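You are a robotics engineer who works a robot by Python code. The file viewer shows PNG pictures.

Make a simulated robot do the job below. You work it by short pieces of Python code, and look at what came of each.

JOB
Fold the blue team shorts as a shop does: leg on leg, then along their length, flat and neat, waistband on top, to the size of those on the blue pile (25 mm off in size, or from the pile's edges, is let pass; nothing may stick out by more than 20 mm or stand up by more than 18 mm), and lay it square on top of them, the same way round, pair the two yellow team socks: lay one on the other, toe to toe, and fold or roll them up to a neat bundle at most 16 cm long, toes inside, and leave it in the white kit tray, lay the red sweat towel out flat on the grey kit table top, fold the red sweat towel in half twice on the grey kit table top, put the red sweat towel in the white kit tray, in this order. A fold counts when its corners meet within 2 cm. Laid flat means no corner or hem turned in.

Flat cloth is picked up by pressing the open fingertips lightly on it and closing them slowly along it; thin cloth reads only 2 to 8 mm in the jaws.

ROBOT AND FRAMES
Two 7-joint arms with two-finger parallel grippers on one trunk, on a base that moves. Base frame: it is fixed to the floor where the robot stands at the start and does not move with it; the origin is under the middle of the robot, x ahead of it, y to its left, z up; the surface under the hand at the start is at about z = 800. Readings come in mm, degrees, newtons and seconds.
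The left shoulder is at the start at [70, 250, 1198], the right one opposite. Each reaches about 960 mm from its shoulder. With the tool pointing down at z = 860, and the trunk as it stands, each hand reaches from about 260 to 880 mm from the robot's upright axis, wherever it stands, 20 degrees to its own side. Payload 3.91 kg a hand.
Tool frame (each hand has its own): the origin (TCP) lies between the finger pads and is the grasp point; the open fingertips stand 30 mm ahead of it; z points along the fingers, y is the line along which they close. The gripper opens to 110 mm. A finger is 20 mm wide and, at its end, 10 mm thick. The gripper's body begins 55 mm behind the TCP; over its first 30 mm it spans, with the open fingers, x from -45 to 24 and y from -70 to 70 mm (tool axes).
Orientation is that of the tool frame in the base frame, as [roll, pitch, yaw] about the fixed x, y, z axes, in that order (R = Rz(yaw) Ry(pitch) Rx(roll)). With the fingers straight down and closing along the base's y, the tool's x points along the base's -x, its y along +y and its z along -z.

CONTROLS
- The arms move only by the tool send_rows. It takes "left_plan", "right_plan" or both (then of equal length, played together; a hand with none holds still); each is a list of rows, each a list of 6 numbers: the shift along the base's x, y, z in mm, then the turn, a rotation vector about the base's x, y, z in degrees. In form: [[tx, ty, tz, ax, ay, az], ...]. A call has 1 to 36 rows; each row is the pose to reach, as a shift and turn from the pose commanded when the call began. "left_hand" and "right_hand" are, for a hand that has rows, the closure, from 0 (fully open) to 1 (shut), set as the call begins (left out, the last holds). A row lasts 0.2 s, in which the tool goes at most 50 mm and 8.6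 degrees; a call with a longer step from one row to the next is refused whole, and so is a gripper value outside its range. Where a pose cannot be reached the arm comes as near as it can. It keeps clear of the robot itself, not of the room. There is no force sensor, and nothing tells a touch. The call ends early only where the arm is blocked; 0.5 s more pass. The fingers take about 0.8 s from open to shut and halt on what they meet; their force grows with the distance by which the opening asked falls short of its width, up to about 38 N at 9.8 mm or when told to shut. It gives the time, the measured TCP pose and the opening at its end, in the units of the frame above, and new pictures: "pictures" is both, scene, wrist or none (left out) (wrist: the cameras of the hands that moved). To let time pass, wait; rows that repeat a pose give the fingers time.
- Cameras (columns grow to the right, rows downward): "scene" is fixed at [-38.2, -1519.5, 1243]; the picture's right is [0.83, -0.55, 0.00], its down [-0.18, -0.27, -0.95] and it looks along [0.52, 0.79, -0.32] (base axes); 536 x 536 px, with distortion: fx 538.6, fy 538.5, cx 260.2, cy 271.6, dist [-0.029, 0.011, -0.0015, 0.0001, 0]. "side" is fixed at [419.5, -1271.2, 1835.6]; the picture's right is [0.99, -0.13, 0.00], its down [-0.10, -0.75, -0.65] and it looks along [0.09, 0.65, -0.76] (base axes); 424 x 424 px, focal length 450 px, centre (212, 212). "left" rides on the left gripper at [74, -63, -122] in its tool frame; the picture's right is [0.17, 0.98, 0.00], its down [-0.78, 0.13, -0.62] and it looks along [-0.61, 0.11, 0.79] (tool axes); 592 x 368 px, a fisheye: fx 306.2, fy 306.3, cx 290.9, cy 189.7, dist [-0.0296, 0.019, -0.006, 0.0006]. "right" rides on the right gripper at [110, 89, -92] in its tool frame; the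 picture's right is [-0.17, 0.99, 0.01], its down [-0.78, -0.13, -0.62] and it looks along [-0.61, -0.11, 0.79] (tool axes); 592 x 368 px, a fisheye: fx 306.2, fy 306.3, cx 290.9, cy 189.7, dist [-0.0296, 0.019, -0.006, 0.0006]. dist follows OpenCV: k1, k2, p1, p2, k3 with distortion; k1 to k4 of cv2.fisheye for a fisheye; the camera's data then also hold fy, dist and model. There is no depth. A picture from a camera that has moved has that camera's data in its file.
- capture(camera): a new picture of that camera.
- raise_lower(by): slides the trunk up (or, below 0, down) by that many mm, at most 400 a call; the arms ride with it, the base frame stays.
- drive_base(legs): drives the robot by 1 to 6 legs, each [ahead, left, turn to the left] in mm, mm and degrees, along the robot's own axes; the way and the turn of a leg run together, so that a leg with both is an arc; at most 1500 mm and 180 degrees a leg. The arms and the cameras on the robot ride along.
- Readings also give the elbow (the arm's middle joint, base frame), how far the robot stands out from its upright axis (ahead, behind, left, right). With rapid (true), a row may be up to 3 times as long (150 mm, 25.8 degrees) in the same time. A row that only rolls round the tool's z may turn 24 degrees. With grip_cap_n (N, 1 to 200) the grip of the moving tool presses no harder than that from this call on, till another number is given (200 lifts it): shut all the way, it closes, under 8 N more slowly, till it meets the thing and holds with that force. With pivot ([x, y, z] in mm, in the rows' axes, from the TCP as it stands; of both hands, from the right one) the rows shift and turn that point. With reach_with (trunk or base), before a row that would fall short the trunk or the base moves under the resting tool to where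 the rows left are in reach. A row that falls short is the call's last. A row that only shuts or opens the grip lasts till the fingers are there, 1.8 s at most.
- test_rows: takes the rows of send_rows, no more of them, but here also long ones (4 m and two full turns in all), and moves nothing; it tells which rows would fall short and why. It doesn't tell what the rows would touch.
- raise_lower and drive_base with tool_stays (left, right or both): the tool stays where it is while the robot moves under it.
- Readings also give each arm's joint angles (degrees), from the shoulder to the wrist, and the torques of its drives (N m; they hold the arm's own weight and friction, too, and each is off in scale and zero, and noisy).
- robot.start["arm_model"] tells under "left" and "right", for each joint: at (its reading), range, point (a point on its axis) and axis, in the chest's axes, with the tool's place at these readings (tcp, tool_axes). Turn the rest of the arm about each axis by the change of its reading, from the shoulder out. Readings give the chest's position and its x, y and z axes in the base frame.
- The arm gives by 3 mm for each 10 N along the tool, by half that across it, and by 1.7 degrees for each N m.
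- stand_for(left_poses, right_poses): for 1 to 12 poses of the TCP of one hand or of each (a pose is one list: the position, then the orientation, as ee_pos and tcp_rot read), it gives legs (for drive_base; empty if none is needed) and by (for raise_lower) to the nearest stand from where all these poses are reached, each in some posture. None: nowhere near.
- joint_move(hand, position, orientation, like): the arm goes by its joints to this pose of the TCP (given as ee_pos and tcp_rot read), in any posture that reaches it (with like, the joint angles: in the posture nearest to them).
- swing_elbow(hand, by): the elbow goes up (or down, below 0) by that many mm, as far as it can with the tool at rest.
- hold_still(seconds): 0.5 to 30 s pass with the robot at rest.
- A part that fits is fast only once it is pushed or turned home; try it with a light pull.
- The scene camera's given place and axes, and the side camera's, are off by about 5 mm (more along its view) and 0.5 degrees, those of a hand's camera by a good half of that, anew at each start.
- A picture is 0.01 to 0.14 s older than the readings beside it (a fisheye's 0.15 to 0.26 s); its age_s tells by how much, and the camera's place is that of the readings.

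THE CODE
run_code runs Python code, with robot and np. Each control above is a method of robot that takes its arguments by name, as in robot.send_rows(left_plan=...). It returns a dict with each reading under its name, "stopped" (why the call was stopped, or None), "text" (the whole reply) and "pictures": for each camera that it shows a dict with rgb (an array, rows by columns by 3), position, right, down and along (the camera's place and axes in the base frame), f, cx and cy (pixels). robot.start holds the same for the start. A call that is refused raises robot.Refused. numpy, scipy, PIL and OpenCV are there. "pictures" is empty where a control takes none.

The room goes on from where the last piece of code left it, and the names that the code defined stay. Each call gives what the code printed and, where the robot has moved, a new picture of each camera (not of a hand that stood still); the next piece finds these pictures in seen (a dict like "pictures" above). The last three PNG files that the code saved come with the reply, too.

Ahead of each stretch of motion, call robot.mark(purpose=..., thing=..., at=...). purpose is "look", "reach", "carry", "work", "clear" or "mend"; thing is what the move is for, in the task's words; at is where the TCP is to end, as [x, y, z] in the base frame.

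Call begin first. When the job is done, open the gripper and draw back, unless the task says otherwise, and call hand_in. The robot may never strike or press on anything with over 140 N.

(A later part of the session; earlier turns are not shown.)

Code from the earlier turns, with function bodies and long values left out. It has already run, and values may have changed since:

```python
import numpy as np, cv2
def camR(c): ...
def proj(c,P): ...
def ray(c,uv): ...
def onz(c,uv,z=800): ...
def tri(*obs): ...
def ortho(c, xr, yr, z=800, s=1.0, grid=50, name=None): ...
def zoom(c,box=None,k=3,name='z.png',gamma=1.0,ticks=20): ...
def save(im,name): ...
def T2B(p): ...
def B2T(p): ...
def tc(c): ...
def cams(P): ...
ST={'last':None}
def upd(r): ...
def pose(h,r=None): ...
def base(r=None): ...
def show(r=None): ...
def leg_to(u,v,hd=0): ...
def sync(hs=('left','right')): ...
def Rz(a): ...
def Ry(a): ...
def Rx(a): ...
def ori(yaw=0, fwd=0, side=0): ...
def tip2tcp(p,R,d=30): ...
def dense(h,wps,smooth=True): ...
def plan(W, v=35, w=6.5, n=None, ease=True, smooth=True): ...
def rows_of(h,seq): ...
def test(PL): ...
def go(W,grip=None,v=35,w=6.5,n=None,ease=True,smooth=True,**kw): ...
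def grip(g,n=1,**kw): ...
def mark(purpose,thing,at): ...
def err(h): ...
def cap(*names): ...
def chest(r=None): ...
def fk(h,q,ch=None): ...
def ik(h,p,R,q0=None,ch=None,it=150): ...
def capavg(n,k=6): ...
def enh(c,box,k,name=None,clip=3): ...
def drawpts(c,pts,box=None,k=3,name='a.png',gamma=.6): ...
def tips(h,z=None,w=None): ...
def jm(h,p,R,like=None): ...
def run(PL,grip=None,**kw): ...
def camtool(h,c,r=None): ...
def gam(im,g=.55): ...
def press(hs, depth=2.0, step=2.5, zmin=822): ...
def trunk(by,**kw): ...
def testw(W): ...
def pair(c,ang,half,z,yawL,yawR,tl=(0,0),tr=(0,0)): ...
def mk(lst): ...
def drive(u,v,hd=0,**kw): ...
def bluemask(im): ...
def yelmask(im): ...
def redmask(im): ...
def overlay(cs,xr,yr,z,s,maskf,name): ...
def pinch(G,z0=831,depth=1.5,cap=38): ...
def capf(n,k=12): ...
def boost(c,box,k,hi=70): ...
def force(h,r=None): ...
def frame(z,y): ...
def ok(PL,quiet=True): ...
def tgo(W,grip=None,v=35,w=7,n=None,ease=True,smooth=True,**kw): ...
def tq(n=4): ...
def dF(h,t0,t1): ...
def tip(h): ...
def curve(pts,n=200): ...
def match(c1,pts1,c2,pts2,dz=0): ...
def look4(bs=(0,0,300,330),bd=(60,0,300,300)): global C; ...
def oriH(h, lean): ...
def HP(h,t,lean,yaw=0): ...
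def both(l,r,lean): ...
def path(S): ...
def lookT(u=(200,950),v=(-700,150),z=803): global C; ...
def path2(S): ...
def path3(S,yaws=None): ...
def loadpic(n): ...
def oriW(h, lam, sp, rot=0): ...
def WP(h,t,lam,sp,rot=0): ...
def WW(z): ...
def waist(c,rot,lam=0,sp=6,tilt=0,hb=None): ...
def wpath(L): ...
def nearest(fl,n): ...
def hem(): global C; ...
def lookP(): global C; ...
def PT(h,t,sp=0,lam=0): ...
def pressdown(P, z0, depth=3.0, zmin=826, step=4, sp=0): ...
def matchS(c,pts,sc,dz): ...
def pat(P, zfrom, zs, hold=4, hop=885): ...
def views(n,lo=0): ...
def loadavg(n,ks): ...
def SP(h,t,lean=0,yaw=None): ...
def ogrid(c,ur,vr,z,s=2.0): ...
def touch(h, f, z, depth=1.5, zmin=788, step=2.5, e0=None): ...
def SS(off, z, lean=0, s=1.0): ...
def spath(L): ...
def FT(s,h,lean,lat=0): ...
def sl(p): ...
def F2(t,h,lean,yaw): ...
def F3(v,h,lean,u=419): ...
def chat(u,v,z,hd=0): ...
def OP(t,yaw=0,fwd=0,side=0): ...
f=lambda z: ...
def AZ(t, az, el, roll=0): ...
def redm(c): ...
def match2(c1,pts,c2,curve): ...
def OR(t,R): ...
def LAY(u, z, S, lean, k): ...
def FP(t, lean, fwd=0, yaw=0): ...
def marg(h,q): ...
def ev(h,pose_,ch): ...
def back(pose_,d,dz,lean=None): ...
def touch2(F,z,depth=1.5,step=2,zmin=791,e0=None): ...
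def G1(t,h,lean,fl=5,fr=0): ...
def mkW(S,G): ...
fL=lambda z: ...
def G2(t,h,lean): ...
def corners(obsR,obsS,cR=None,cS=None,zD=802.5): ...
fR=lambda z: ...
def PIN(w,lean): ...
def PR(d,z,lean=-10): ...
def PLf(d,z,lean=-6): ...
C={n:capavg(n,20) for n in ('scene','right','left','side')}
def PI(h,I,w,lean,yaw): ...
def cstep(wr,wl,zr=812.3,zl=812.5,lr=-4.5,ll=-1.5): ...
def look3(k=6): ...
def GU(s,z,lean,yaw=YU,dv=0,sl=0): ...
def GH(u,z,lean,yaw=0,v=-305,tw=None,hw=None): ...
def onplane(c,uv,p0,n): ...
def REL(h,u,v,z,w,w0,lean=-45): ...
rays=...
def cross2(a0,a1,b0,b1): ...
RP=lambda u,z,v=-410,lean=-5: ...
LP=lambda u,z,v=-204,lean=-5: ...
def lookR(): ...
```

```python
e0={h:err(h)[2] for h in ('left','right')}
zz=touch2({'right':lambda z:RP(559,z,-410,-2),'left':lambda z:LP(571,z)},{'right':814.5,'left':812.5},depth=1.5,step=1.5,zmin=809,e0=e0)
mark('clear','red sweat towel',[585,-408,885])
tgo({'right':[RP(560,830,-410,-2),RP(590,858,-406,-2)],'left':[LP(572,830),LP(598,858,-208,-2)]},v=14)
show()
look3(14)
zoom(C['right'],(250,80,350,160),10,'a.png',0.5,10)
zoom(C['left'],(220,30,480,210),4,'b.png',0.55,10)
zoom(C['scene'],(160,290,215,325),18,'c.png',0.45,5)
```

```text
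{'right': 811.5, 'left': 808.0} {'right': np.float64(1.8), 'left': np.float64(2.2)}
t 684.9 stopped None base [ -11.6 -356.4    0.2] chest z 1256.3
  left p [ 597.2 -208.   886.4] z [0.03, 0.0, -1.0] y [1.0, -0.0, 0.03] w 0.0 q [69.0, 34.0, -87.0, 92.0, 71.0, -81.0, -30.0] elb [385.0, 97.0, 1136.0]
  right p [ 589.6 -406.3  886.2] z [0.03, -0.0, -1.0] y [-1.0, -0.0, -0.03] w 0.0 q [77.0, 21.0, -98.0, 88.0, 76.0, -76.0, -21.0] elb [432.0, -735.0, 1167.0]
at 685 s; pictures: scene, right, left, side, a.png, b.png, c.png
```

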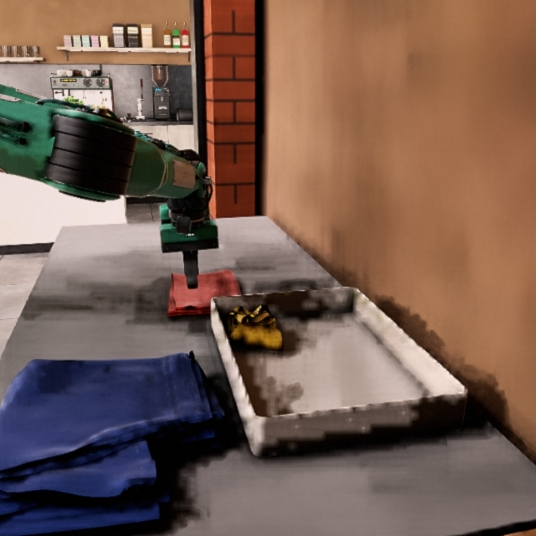

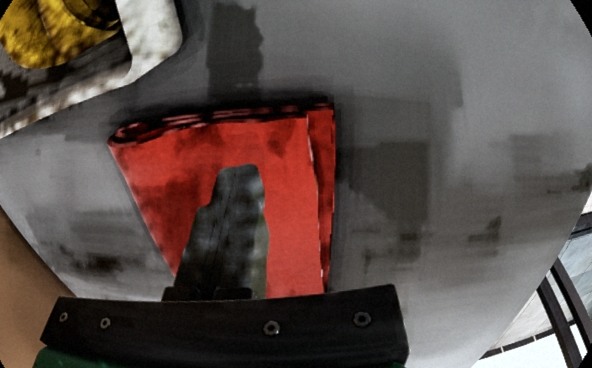

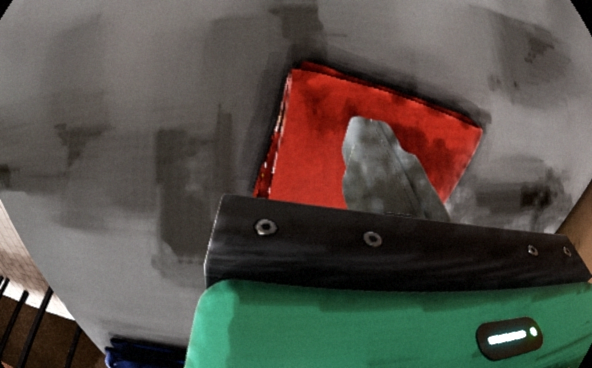

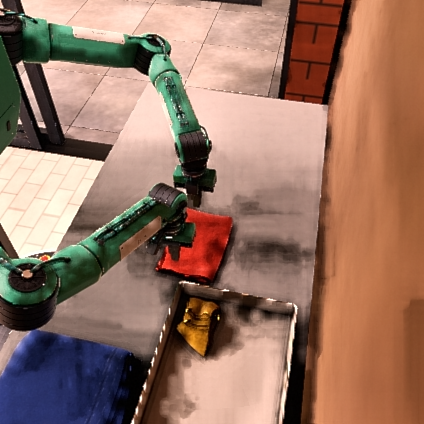

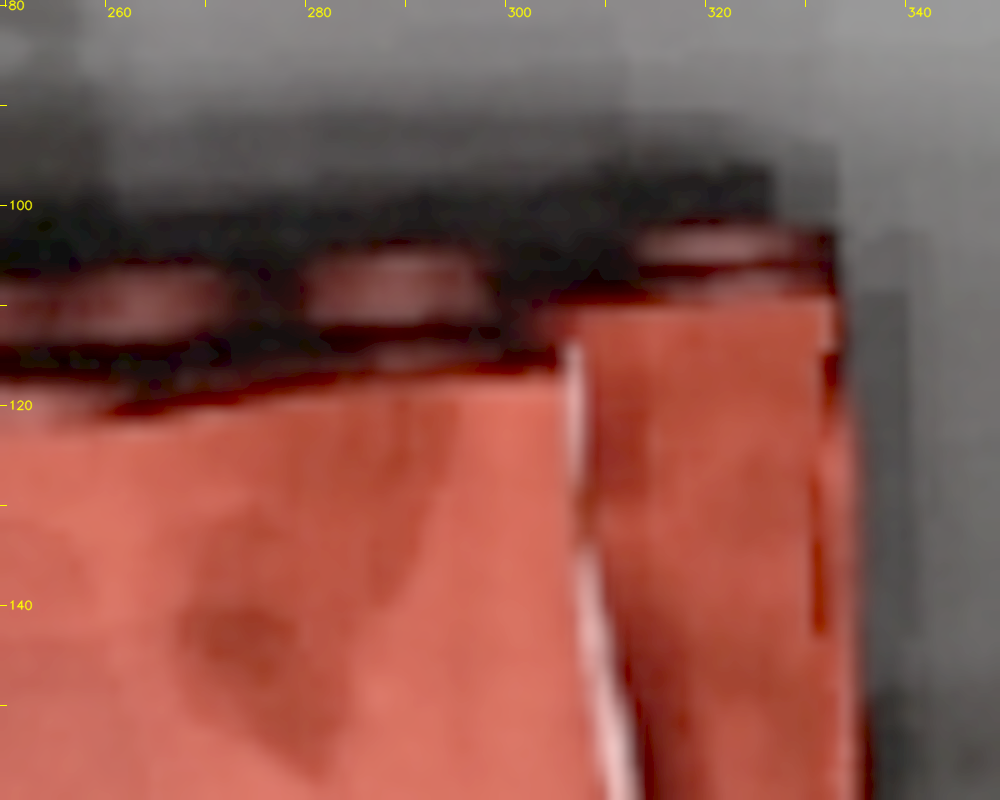

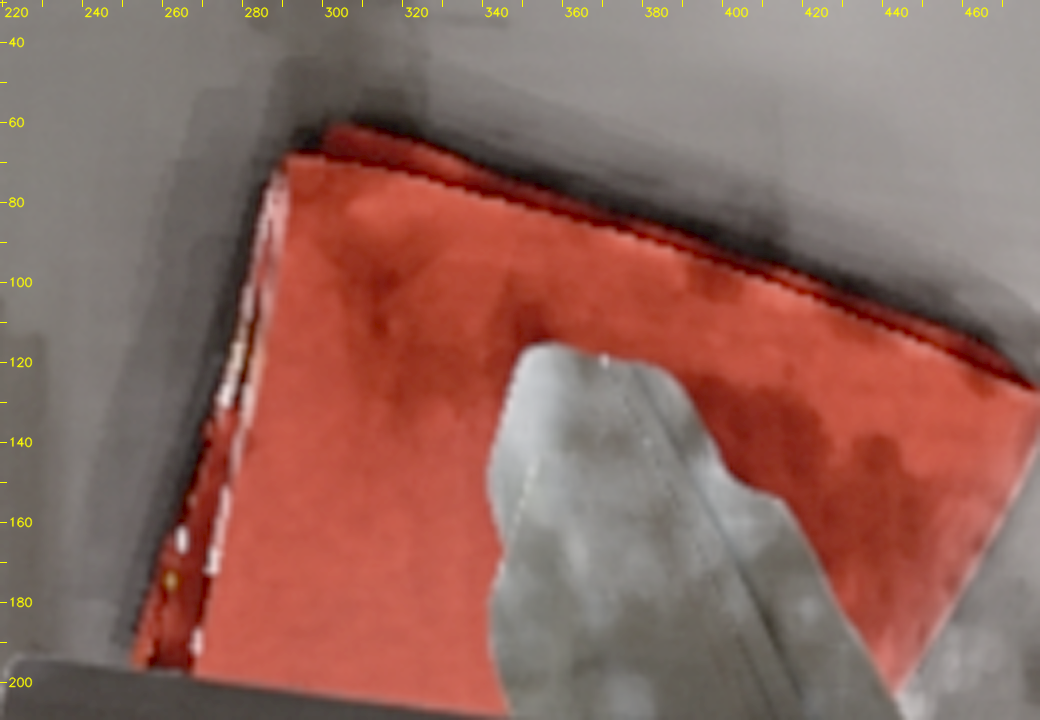

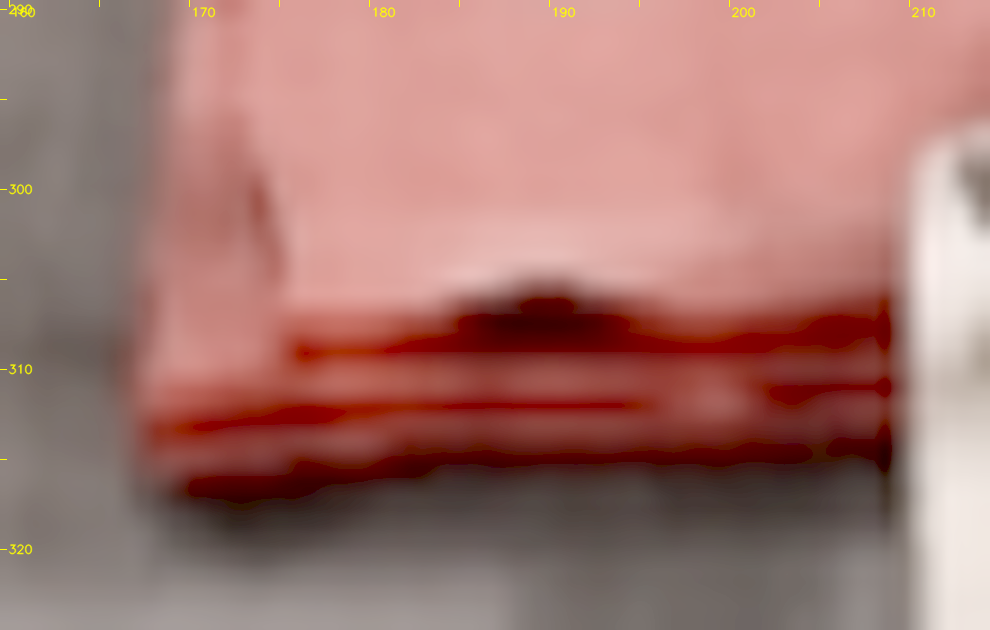

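```python
for nm,uv,zs in (('A',(333,103.5),(802,805)),('B',(332.5,108),(807,810)),('C',(306.5,115.5),(812,815,818))):
    for z in zs:
        P=np.ravel(onz(C['right'],uv,z)); print(nm,P.round(1),(np.ravel(proj(C['scene'],P))+[0.4,-6.5]).round(1))
for nm,c,uv,z in (('far right','right',(108,143),815),('far mid','right',(150,235),815),('far left','left',(484,129),815),('far l2','left',(443,200),815),('near left up','left',(291,69),815),('near left low','left',(302,61),803)): print(nm,np.ravel(onz(C[c],uv,z)).round(1))
C['side']=capavg('side',10)
ortho(C['side'],(480,760),(-500,-140),814,2.4,50,'a.png')
zoom(C['scene'],(162,302,190,322),34,'b.png',0.7,5)
zoom(C['right'],(90,90,230,190),7,'c.png',0.5,10)
```

```text
A [ 537.6 -421.1  802. ] [168.3 312.9]
A [ 537.7 -422.4  805. ] [168.4 311.7]
B [ 538.4 -420.2  807. ] [168.6 310.4]
B [ 538.6 -421.5  810. ] [168.6 309.2]
C [ 554.9 -419.5  812. ] [176.7 307.2]
C [ 554.8 -420.8  815. ] [176.6 306.1]
C [ 554.6 -422.2  818. ] [176.5 305. ]
far right [ 698.8 -429.   815. ]
far mid [ 707.2 -334.5  815. ]
far left [ 712.2 -198.4  815. ]
far l2 [ 707.4 -269.9  815. ]
near left up [ 561.2 -189.   815. ]
near left low [ 567.9 -185.8  803. ]
at 685 s; pictures: a.png, b.png, c.png
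```

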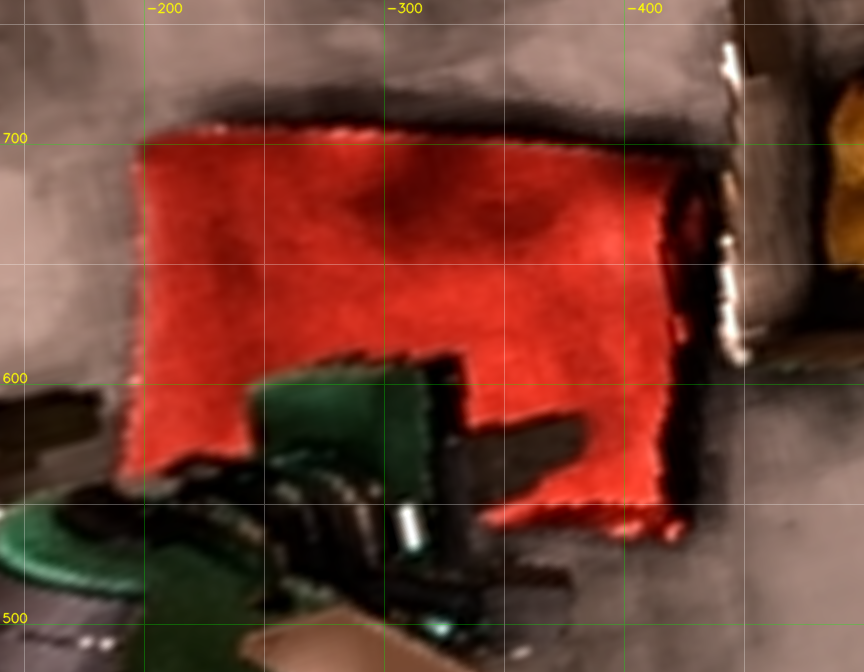

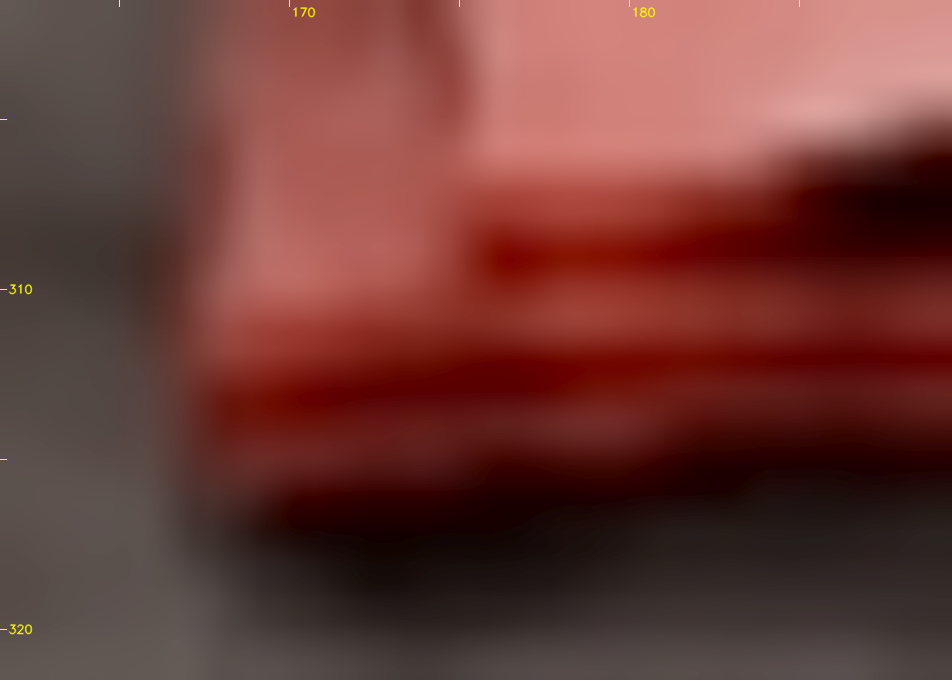

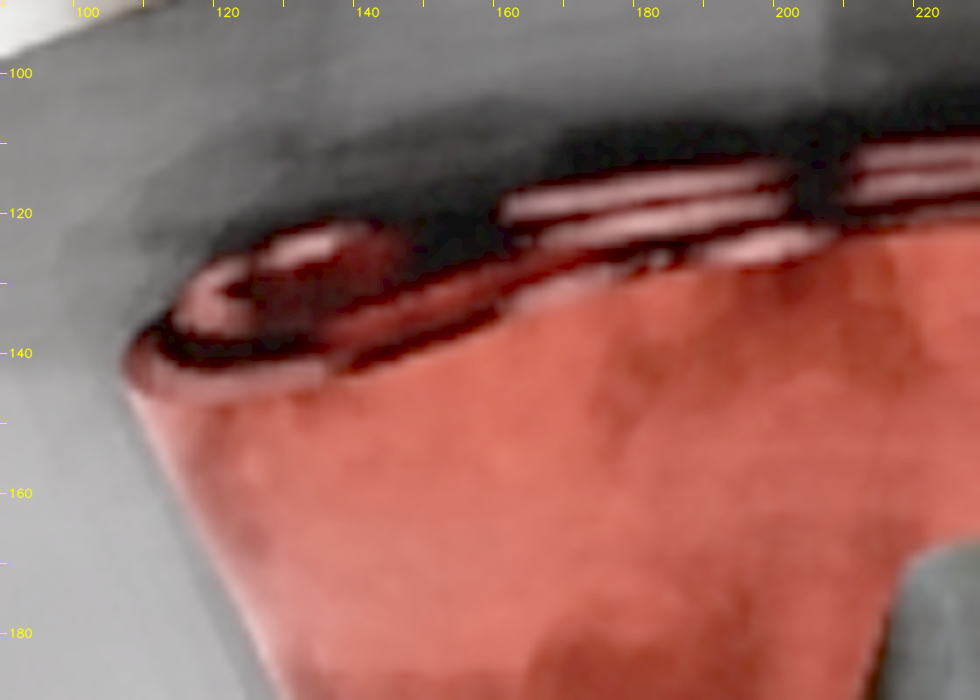

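```python
def NP(u,z,w,lean=-24,v=-409):
    n=np.array([np.cos(np.radians(lean)),0,np.sin(np.radians(-lean))]); return SP('right',np.array([u,v,z])+n*w/2,lean,0)
mark('work','red sweat towel',[541,-409,840])
tgo({'right':[NP(556,845,14.5,-16),NP(546.5,824,14.5)]},grip={'right':14.5},v=12)
print(err('right')); e0=err('right')[2]
look3(10)
print(tips('right').round(1).tolist())
zoom(C['right'],(200,90,340,220),7,'a.png',0.5,10)
zoom(C['scene'],(150,280,205,325),18,'c.png',0.45,5)
```

```text
[ 0.2 -0.3 -1.5]
[[560.0, -399.4, 828.4], [546.5, -399.5, 822.4], [560.1, -419.4, 828.6], [546.6, -419.5, 822.6]]
at 687 s; pictures: scene, right, side, a.png, c.png
```

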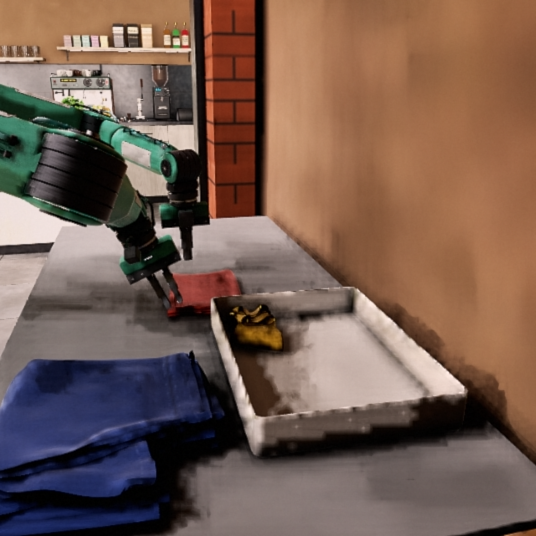

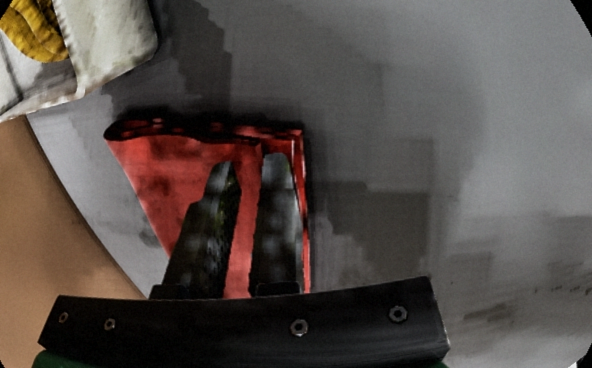

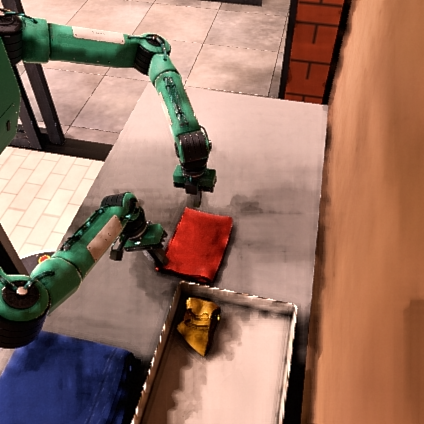

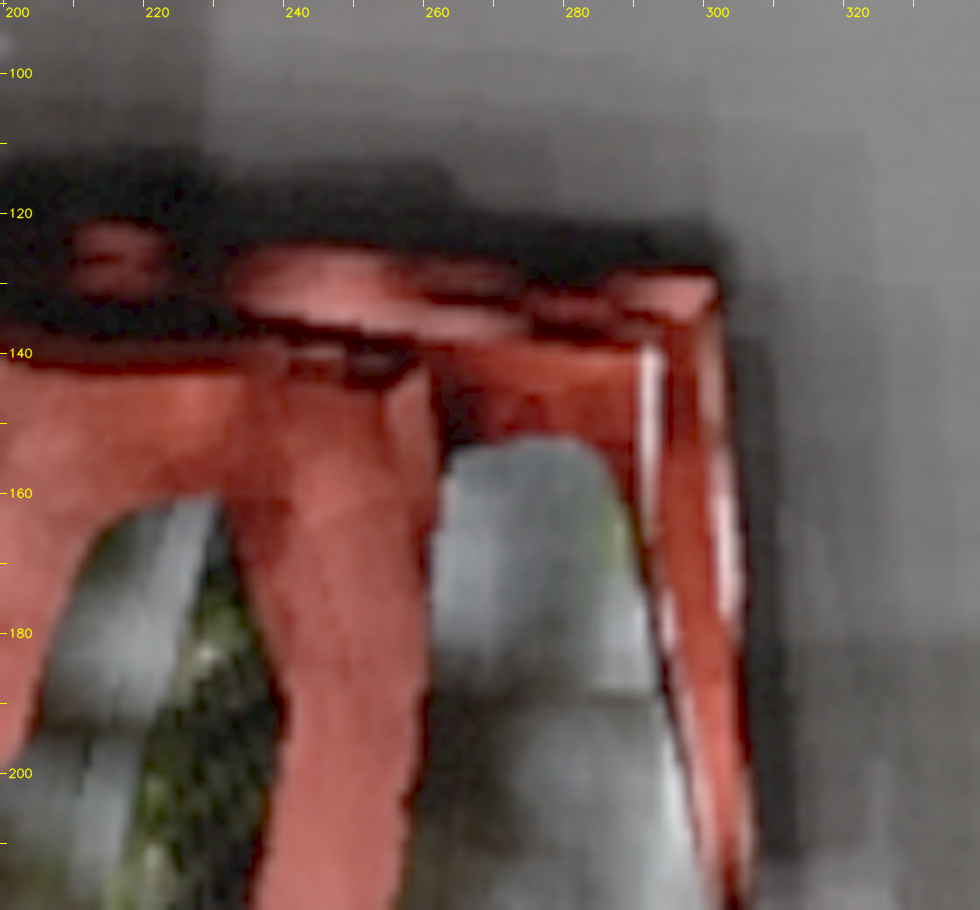

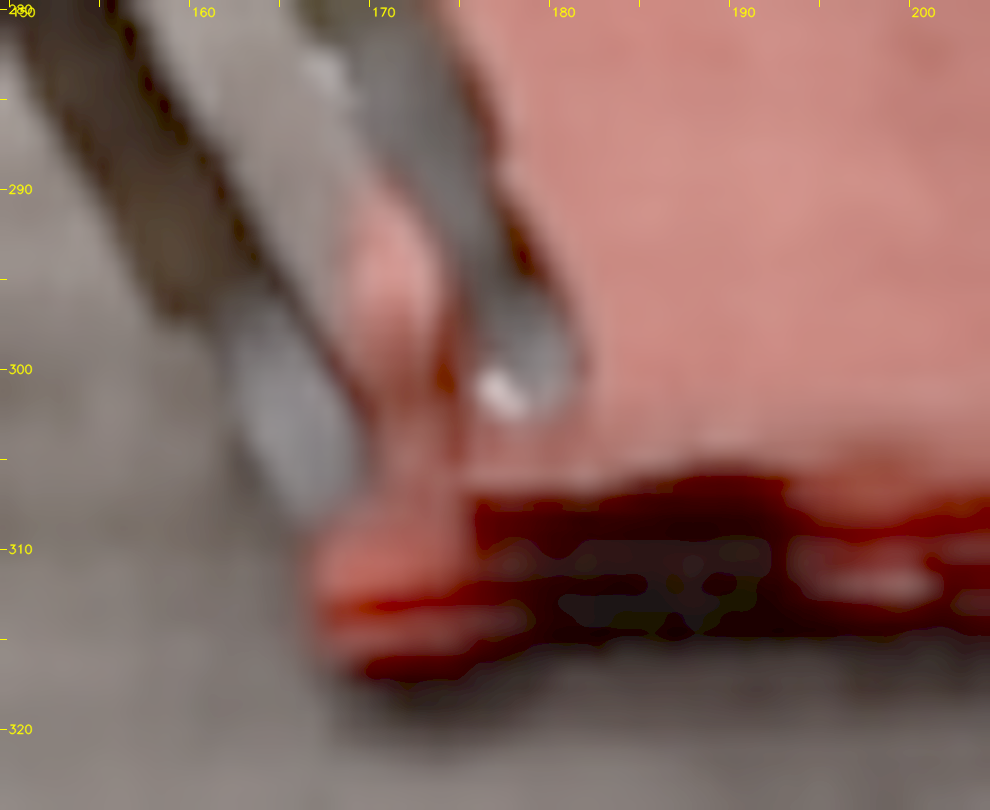

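```python
tgo({'right':[NP(547,812,14.5)]},v=6)
z=touch('right',lambda z:NP(547,z,14.5),810,depth=1.0,zmin=807,step=1.2,e0=e0)
print(tips('right').round(1).tolist())
run({'right':[NP(546.5,z,10,-26)]},grip={'right':10})
run({'right':[NP(546.5,z+0.5,5.5,-30)]},grip={'right':5.5})
print(err('right'),ST['last']['right_gripper_width'],tips('right').round(1).tolist())
look3(10)
zoom(C['right'],(200,90,340,220),7,'a.png',0.5,10)
zoom(C['scene'],(150,280,205,325),18,'c.png',0.45,5)
```

```text
right z cmd 807.5999999999999 give 1.2
[[560.7, -399.0, 813.2], [547.2, -399.2, 807.2], [560.8, -419.0, 813.4], [547.3, -419.2, 807.4]]
[-0.4 -0.2 -0.6] 4.7 [[550.5, -399.1, 810.1], [546.5, -399.2, 807.7], [550.7, -419.1, 810.1], [546.6, -419.2, 807.8]]
at 691 s; pictures: scene, right, side, a.png, c.png
```

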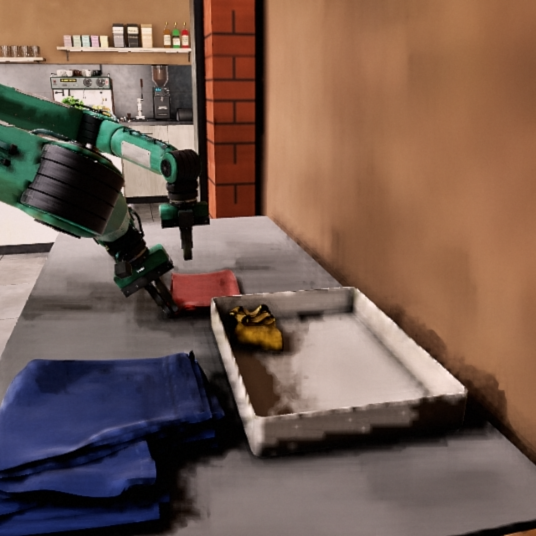

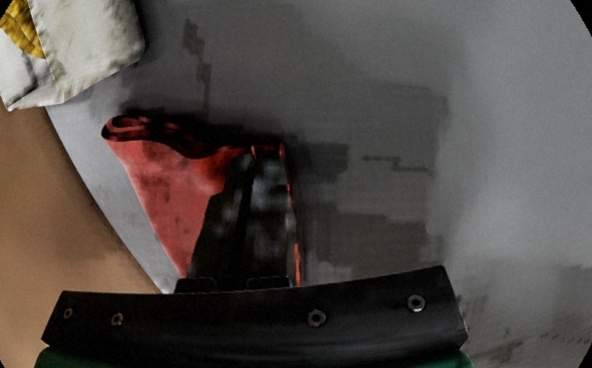

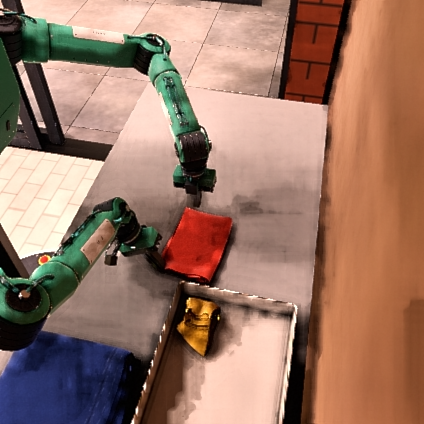

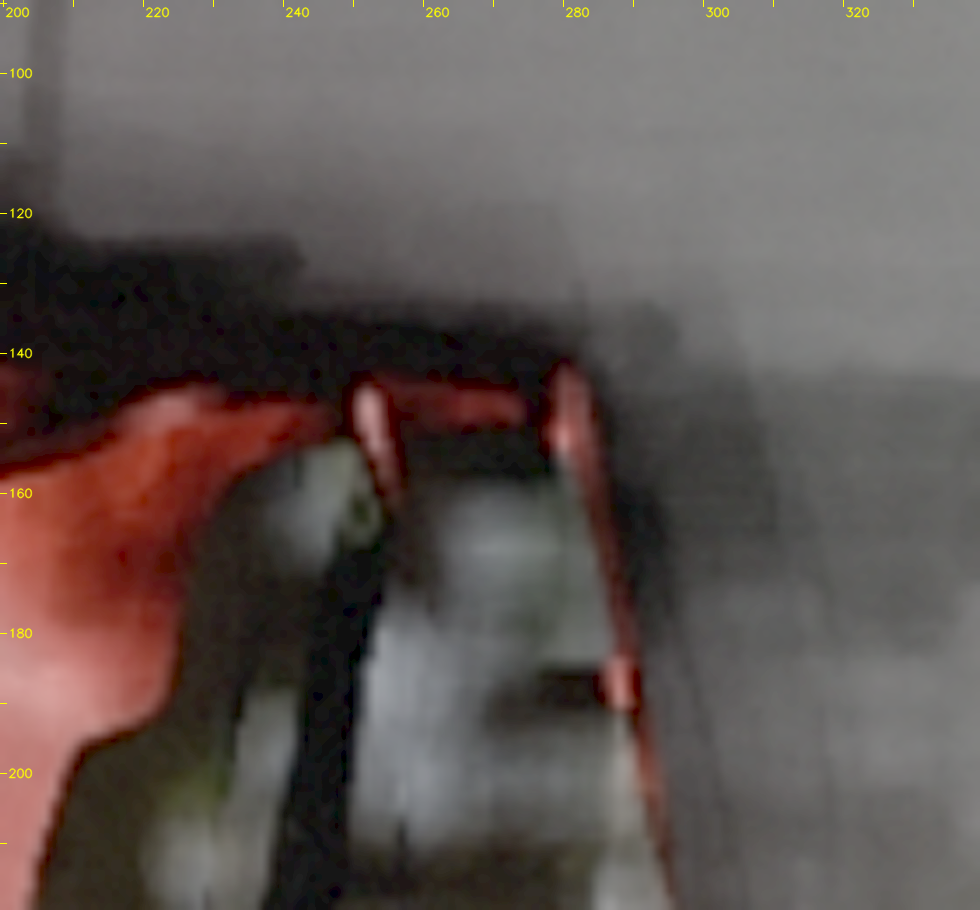

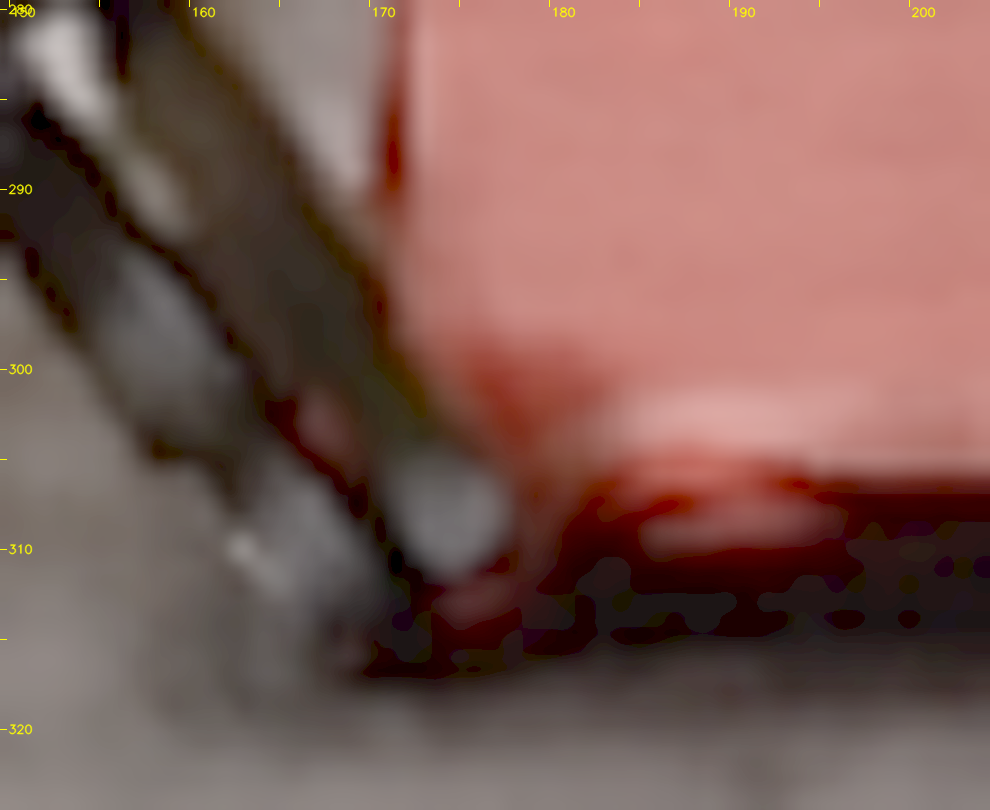

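```python
mark('clear','red sweat towel',[589,-406,886])
tgo({'right':[NP(546.5,822,5.5,-29),SP('right',[562,-408,848],-16,0),SP('right',[590,-406,858],-2,0)]},v=14)
show()
look3(14)
zoom(C['right'],(250,80,350,160),10,'a.png',0.5,10)
zoom(C['right'],(90,70,350,240),4,'b.png',0.5,10)
zoom(C['scene'],(160,290,215,325),18,'c.png',0.45,5)
```

```text
t 693.0 stopped None base [ -11.6 -356.4    0.2] chest z 1256.1
  left p [ 596.9 -208.1  886.4] z [0.03, 0.0, -1.0] y [1.0, -0.0, 0.03] w 0.0 q [69.0, 34.0, -87.0, 92.0, 70.0, -81.0, -30.0] elb [385.0, 97.0, 1136.0]
  right p [ 589.  -406.5  886.5] z [0.03, -0.01, -1.0] y [-1.0, -0.01, -0.03] w 4.7 q [77.0, 21.0, -99.0, 88.0, 76.0, -76.0, -20.0] elb [433.0, -735.0, 1170.0]
at 693 s; pictures: scene, right, side, a.png, b.png, c.png
```

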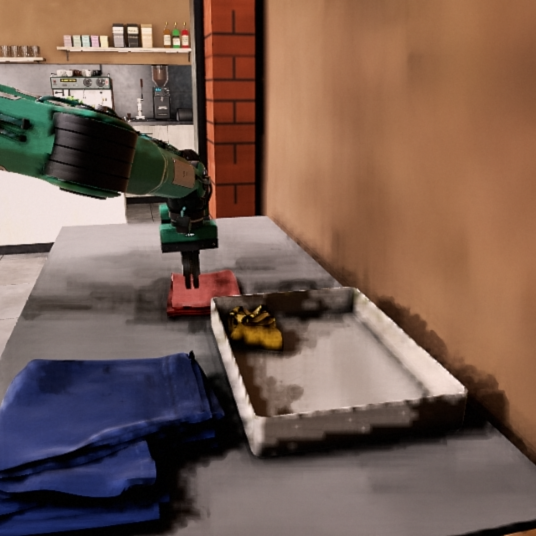

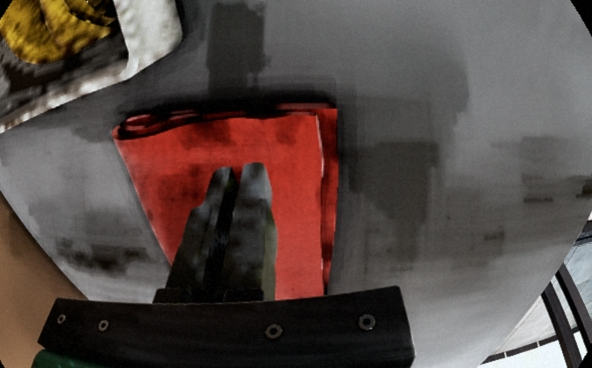

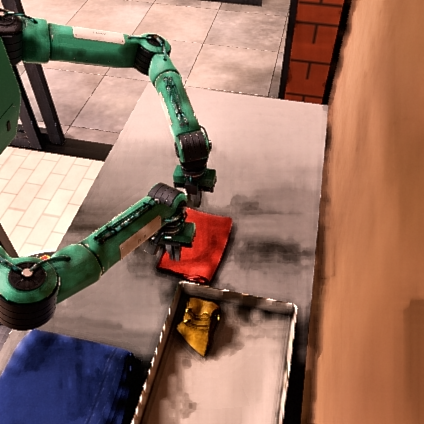

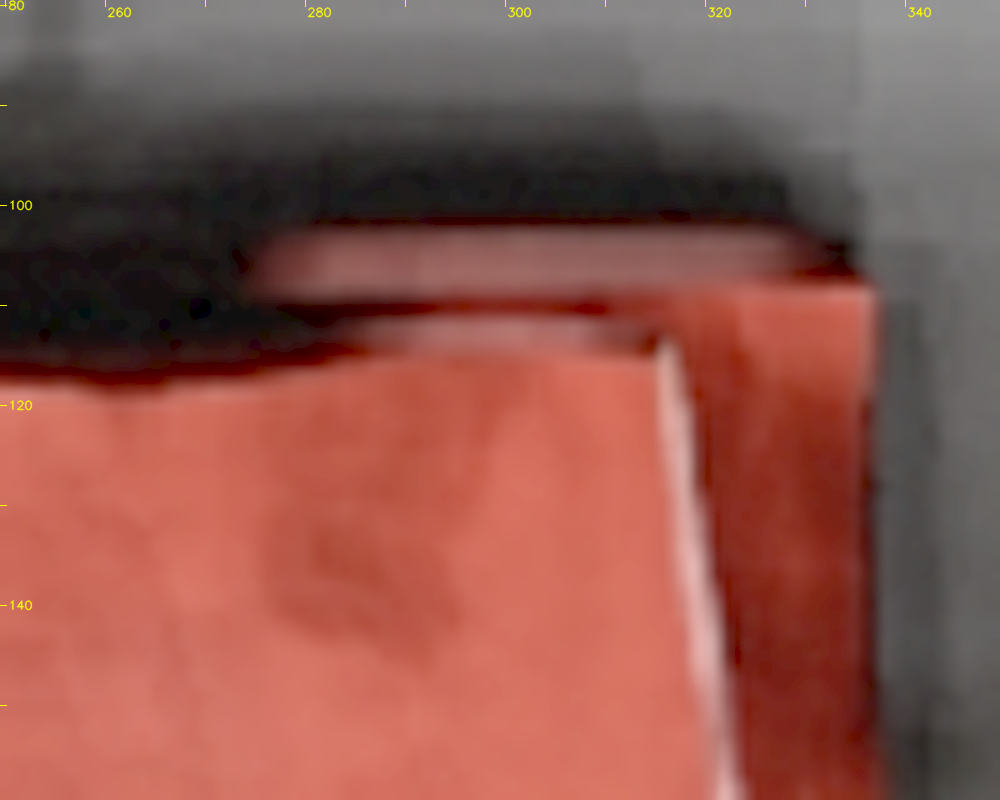

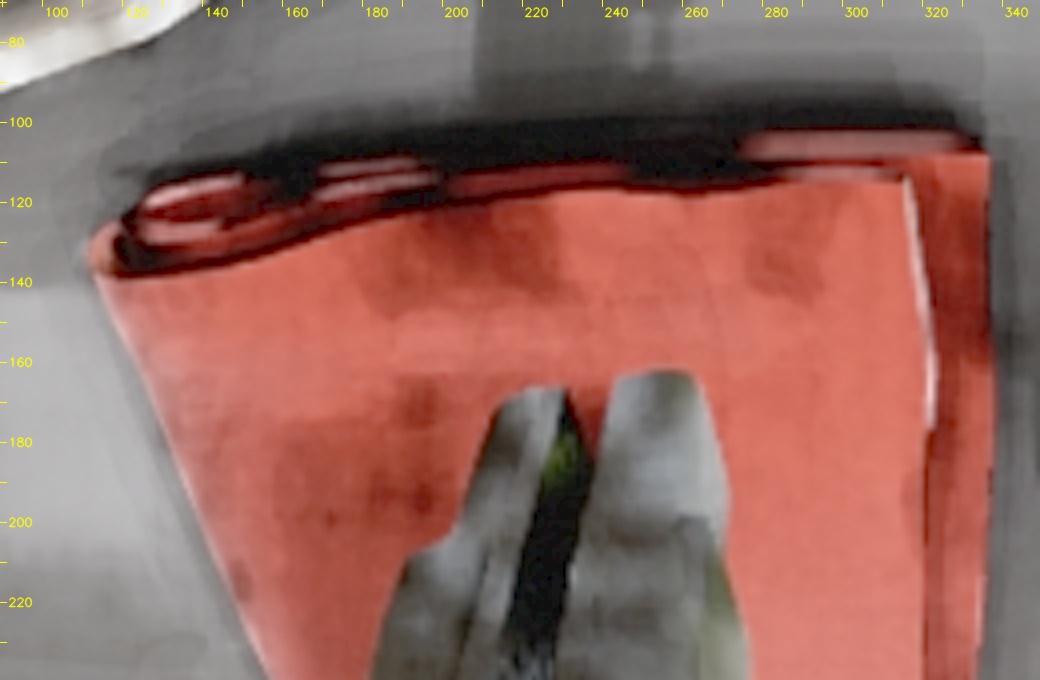

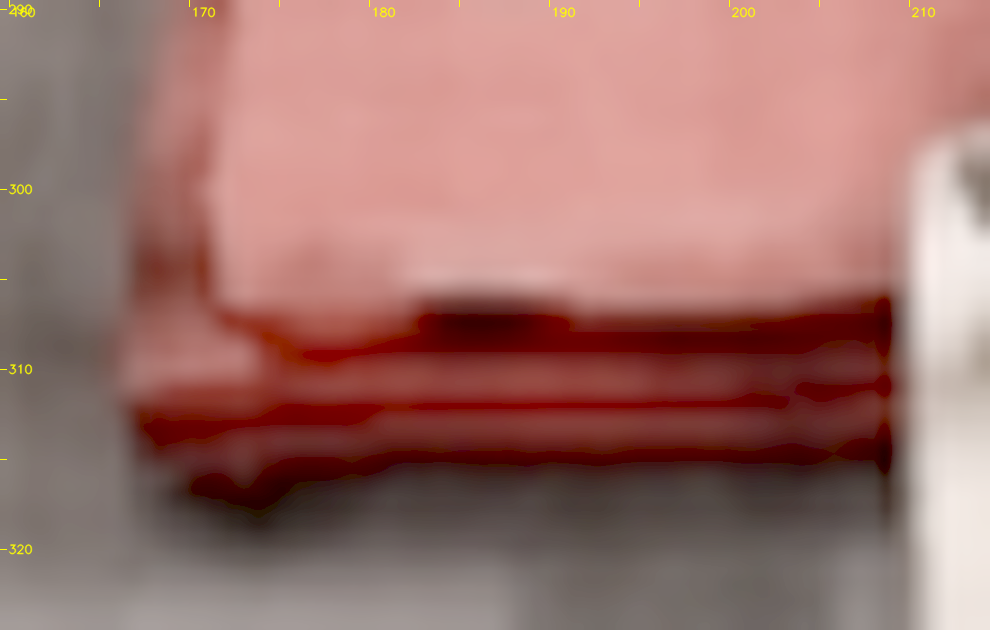

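```python
for nm,uv,z in (('A',(335,104),803),('B',(337,107.5),809),('C',(316.5,113.5),815),('far right',(112,134),815)): print(nm,np.ravel(onz(C['right'],uv,z)).round(1))
C['side']=capavg('side',10); C['left']=capavg('left',8)
ortho(C['side'],(560,960),(-940,-440),812,1.8,50,'a.png')
zoom(C['left'],(220,30,520,230),4,'b.png',0.55,10)
for uv,z in (((290,69),815),((303,62),803),((380,94),815),((380,89),803),((440,113),815),((483,129),815)): print(uv,np.ravel(onz(C['left'],uv,z)).round(1))
q=np.array(ST['last']['right_joint angles'])
def rep(h,P,ch,q0):
    r=ik(h,*P,q0,ch); return r[0].round(0).tolist(),round(float(r[1]),1),r[3][3].round(0).tolist()
print('pinch',rep('right',FP([637,-210,808],0),chat(-11.6,-356.4,1256),q))
print('lift',rep('right',FP([637,-400,1090],0),chat(-11.6,-356.4,1256),q))
for bu,bv,cz in ((0,-520,1256),(20,-520,1256),(20,-520,1200)):
  for U in (770,800):
    print(bu,bv,cz,U,'touch',rep('right',FP([U,-860,1010],0),chat(bu,bv,cz),q),'end',rep('right',FP([U,-670,818],0),chat(bu,bv,cz),q))
```

```text
A [ 536.5 -421.2  803. ]
B [ 535.9 -421.2  809. ]
C [ 548.8 -421.4  815. ]
far right [ 691.1 -434.8  815. ]
(290, 69) [ 560.5 -189.2  815. ]
(303, 62) [ 568.6 -186.4  803. ]
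(380, 94) [ 619.2 -194.1  815. ]
(380, 89) [ 622.9 -194.1  803. ]
(440, 113) [ 667.1 -196.5  815. ]
(483, 129) [ 711.2 -198.8  815. ]
pinch ([68.0, -14.0, -88.0, 39.0, 71.0, -78.0, 54.0], 0.0, [410.0, -491.0, 1113.0])
lift ([101.0, 18.0, -99.0, 79.0, 101.0, -87.0, 60.0], 0.0, [434.0, -710.0, 1327.0])
0 -520 1256 770 touch ([89.0, 32.0, -93.0, 52.0, 91.0, -87.0, 19.0], 0.0, [415.0, -964.0, 1250.0]) end ([71.0, 10.0, -84.0, 37.0, 76.0, -77.0, 27.0], 0.0, [442.0, -817.0, 1129.0])
0 -520 1256 800 touch ([88.0, 26.0, -90.0, 38.0, 90.0, -88.0, 13.0], 0.0, [435.0, -923.0, 1244.0]) end ([73.0, -5.0, -78.0, 6.0, 75.0, -74.0, 11.0], 0.8, [447.0, -717.0, 1143.0])
20 -520 1256 770 touch ([89.0, 36.0, -94.0, 59.0, 92.0, -86.0, 23.0], 0.0, [422.0, -985.0, 1253.0]) end ([70.0, 14.0, -85.0, 46.0, 77.0, -77.0, 32.0], 0.0, [457.0, -846.0, 1128.0])
20 -520 1256 800 touch ([88.0, 30.0, -92.0, 48.0, 91.0, -87.0, 17.0], 0.0, [441.0, -952.0, 1248.0]) end ([71.0, 7.0, -83.0, 31.0, 76.0, -76.0, 24.0], 0.0, [465.0, -798.0, 1130.0])
20 -520 1200 770 touch ([95.0, 36.0, -97.0, 59.0, 96.0, -89.0, 23.0], 0.0, [421.0, -985.0, 1232.0]) end ([76.0, 17.0, -88.0, 52.0, 81.0, -80.0, 36.0], 0.0, [463.0, -865.0, 1107.0])
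20 -520 1200 800 touch ([94.0, 30.0, -95.0, 48.0, 95.0, -90.0, 17.0], 0.0, [441.0, -951.0, 1227.0]) end ([76.0, 11.0, -86.0, 39.0, 80.0, -80.0, 28.0], 0.0, [471.0, -826.0, 1106.0])
at 693 s; pictures: a.png, b.png
```

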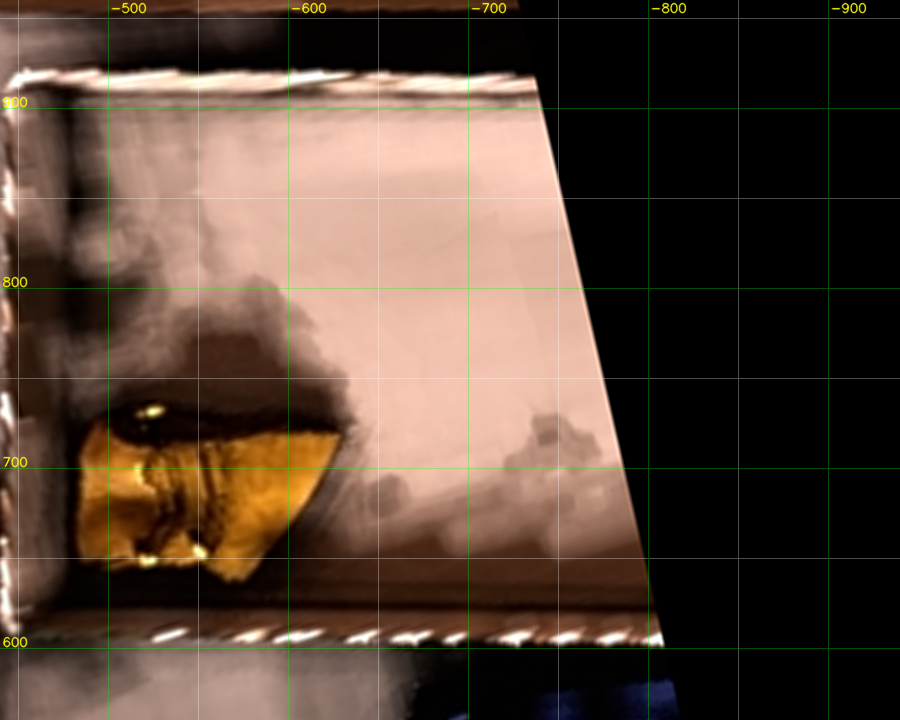

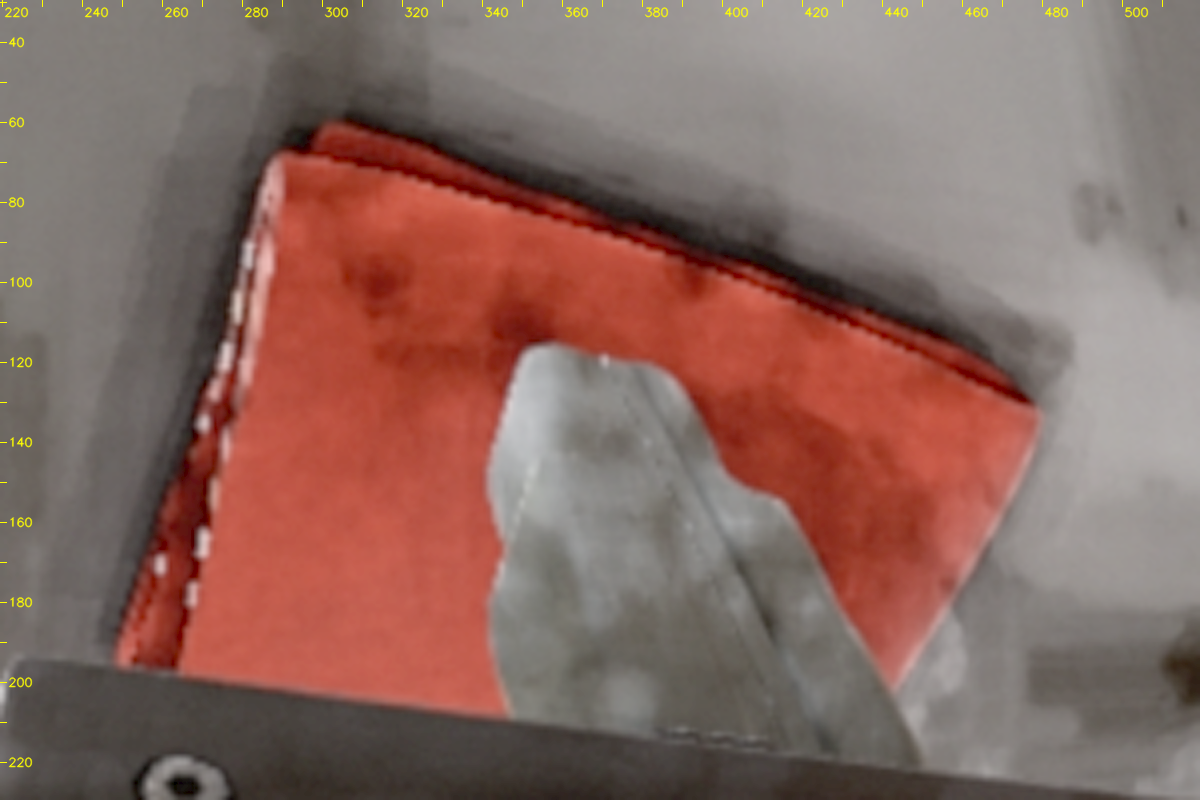

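```python
YQ=-4.3
def RQ(lean,yaw=YQ): return Rz(yaw)@Rx(lean)@ori(0,0)
def QI(I,w,lean,yaw=YQ):
    R=RQ(lean,yaw); return OR(np.array(I,float)+R[:,1]*w/2,R)
IQ=np.array([631.5,-231.5])
print(RQ(-13).round(2))
Rm=Rz(-45)@SP('right',[0,0,0],-2,0)[1]
W={'right':[OR([608,-320,880],Rm),QI([*IQ,842],47,-13)],'left':[SP('left',[520,-70,930],-2,0),SP('left',[420,20,990],-2,0)]}
mark('reach','red sweat towel',[633,-203,866])
tgo(W,grip={'right':47},v=30,w=7.5)
show(); print(tips('right').round(1).tolist(),err('right'))
C['right']=capavg('right',8); C['side']=capavg('side',6)
zoom(C['right'],None,2,'a.png',0.55,50)
im=drawpts(C['right'],tips('right',806)) if False else None
print(np.array([np.ravel(proj(C['right'],p)) for p in tips('right',806)]).round(0).tolist())
```

```text
[[-1.   0.1 -0. ]
 [ 0.1  1.  -0.2]
 [ 0.  -0.2 -1. ]]
t 697.1 stopped None base [ -11.6 -356.4    0.2] chest z 1256.1
  left p [ 419.5   20.9 1018.7] z [0.03, -0.0, -1.0] y [1.0, -0.0, 0.03] w 0.0 q [74.0, 80.0, -81.0, 128.0, 82.0, -86.0, -41.0] elb [151.0, 282.0, 1235.0]
  right p [ 634.4 -201.7  864.2] z [-0.02, -0.22, -0.97] y [0.07, 0.97, -0.22] w 46.8 q [72.0, -22.0, -95.0, 30.0, 74.0, -88.0, 59.0] elb [410.0, -441.0, 1142.0]
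[[642.1, -231.9, 840.1], [645.2, -186.3, 829.6], [622.1, -230.5, 840.3], [625.2, -184.9, 829.8]] [ 0.7  0.2 -1.7]
[[232.0, 166.0], [299.0, 164.0], [223.0, 139.0], [294.0, 135.0]]
at 697 s; pictures: scene, right, left, side, a.png
```

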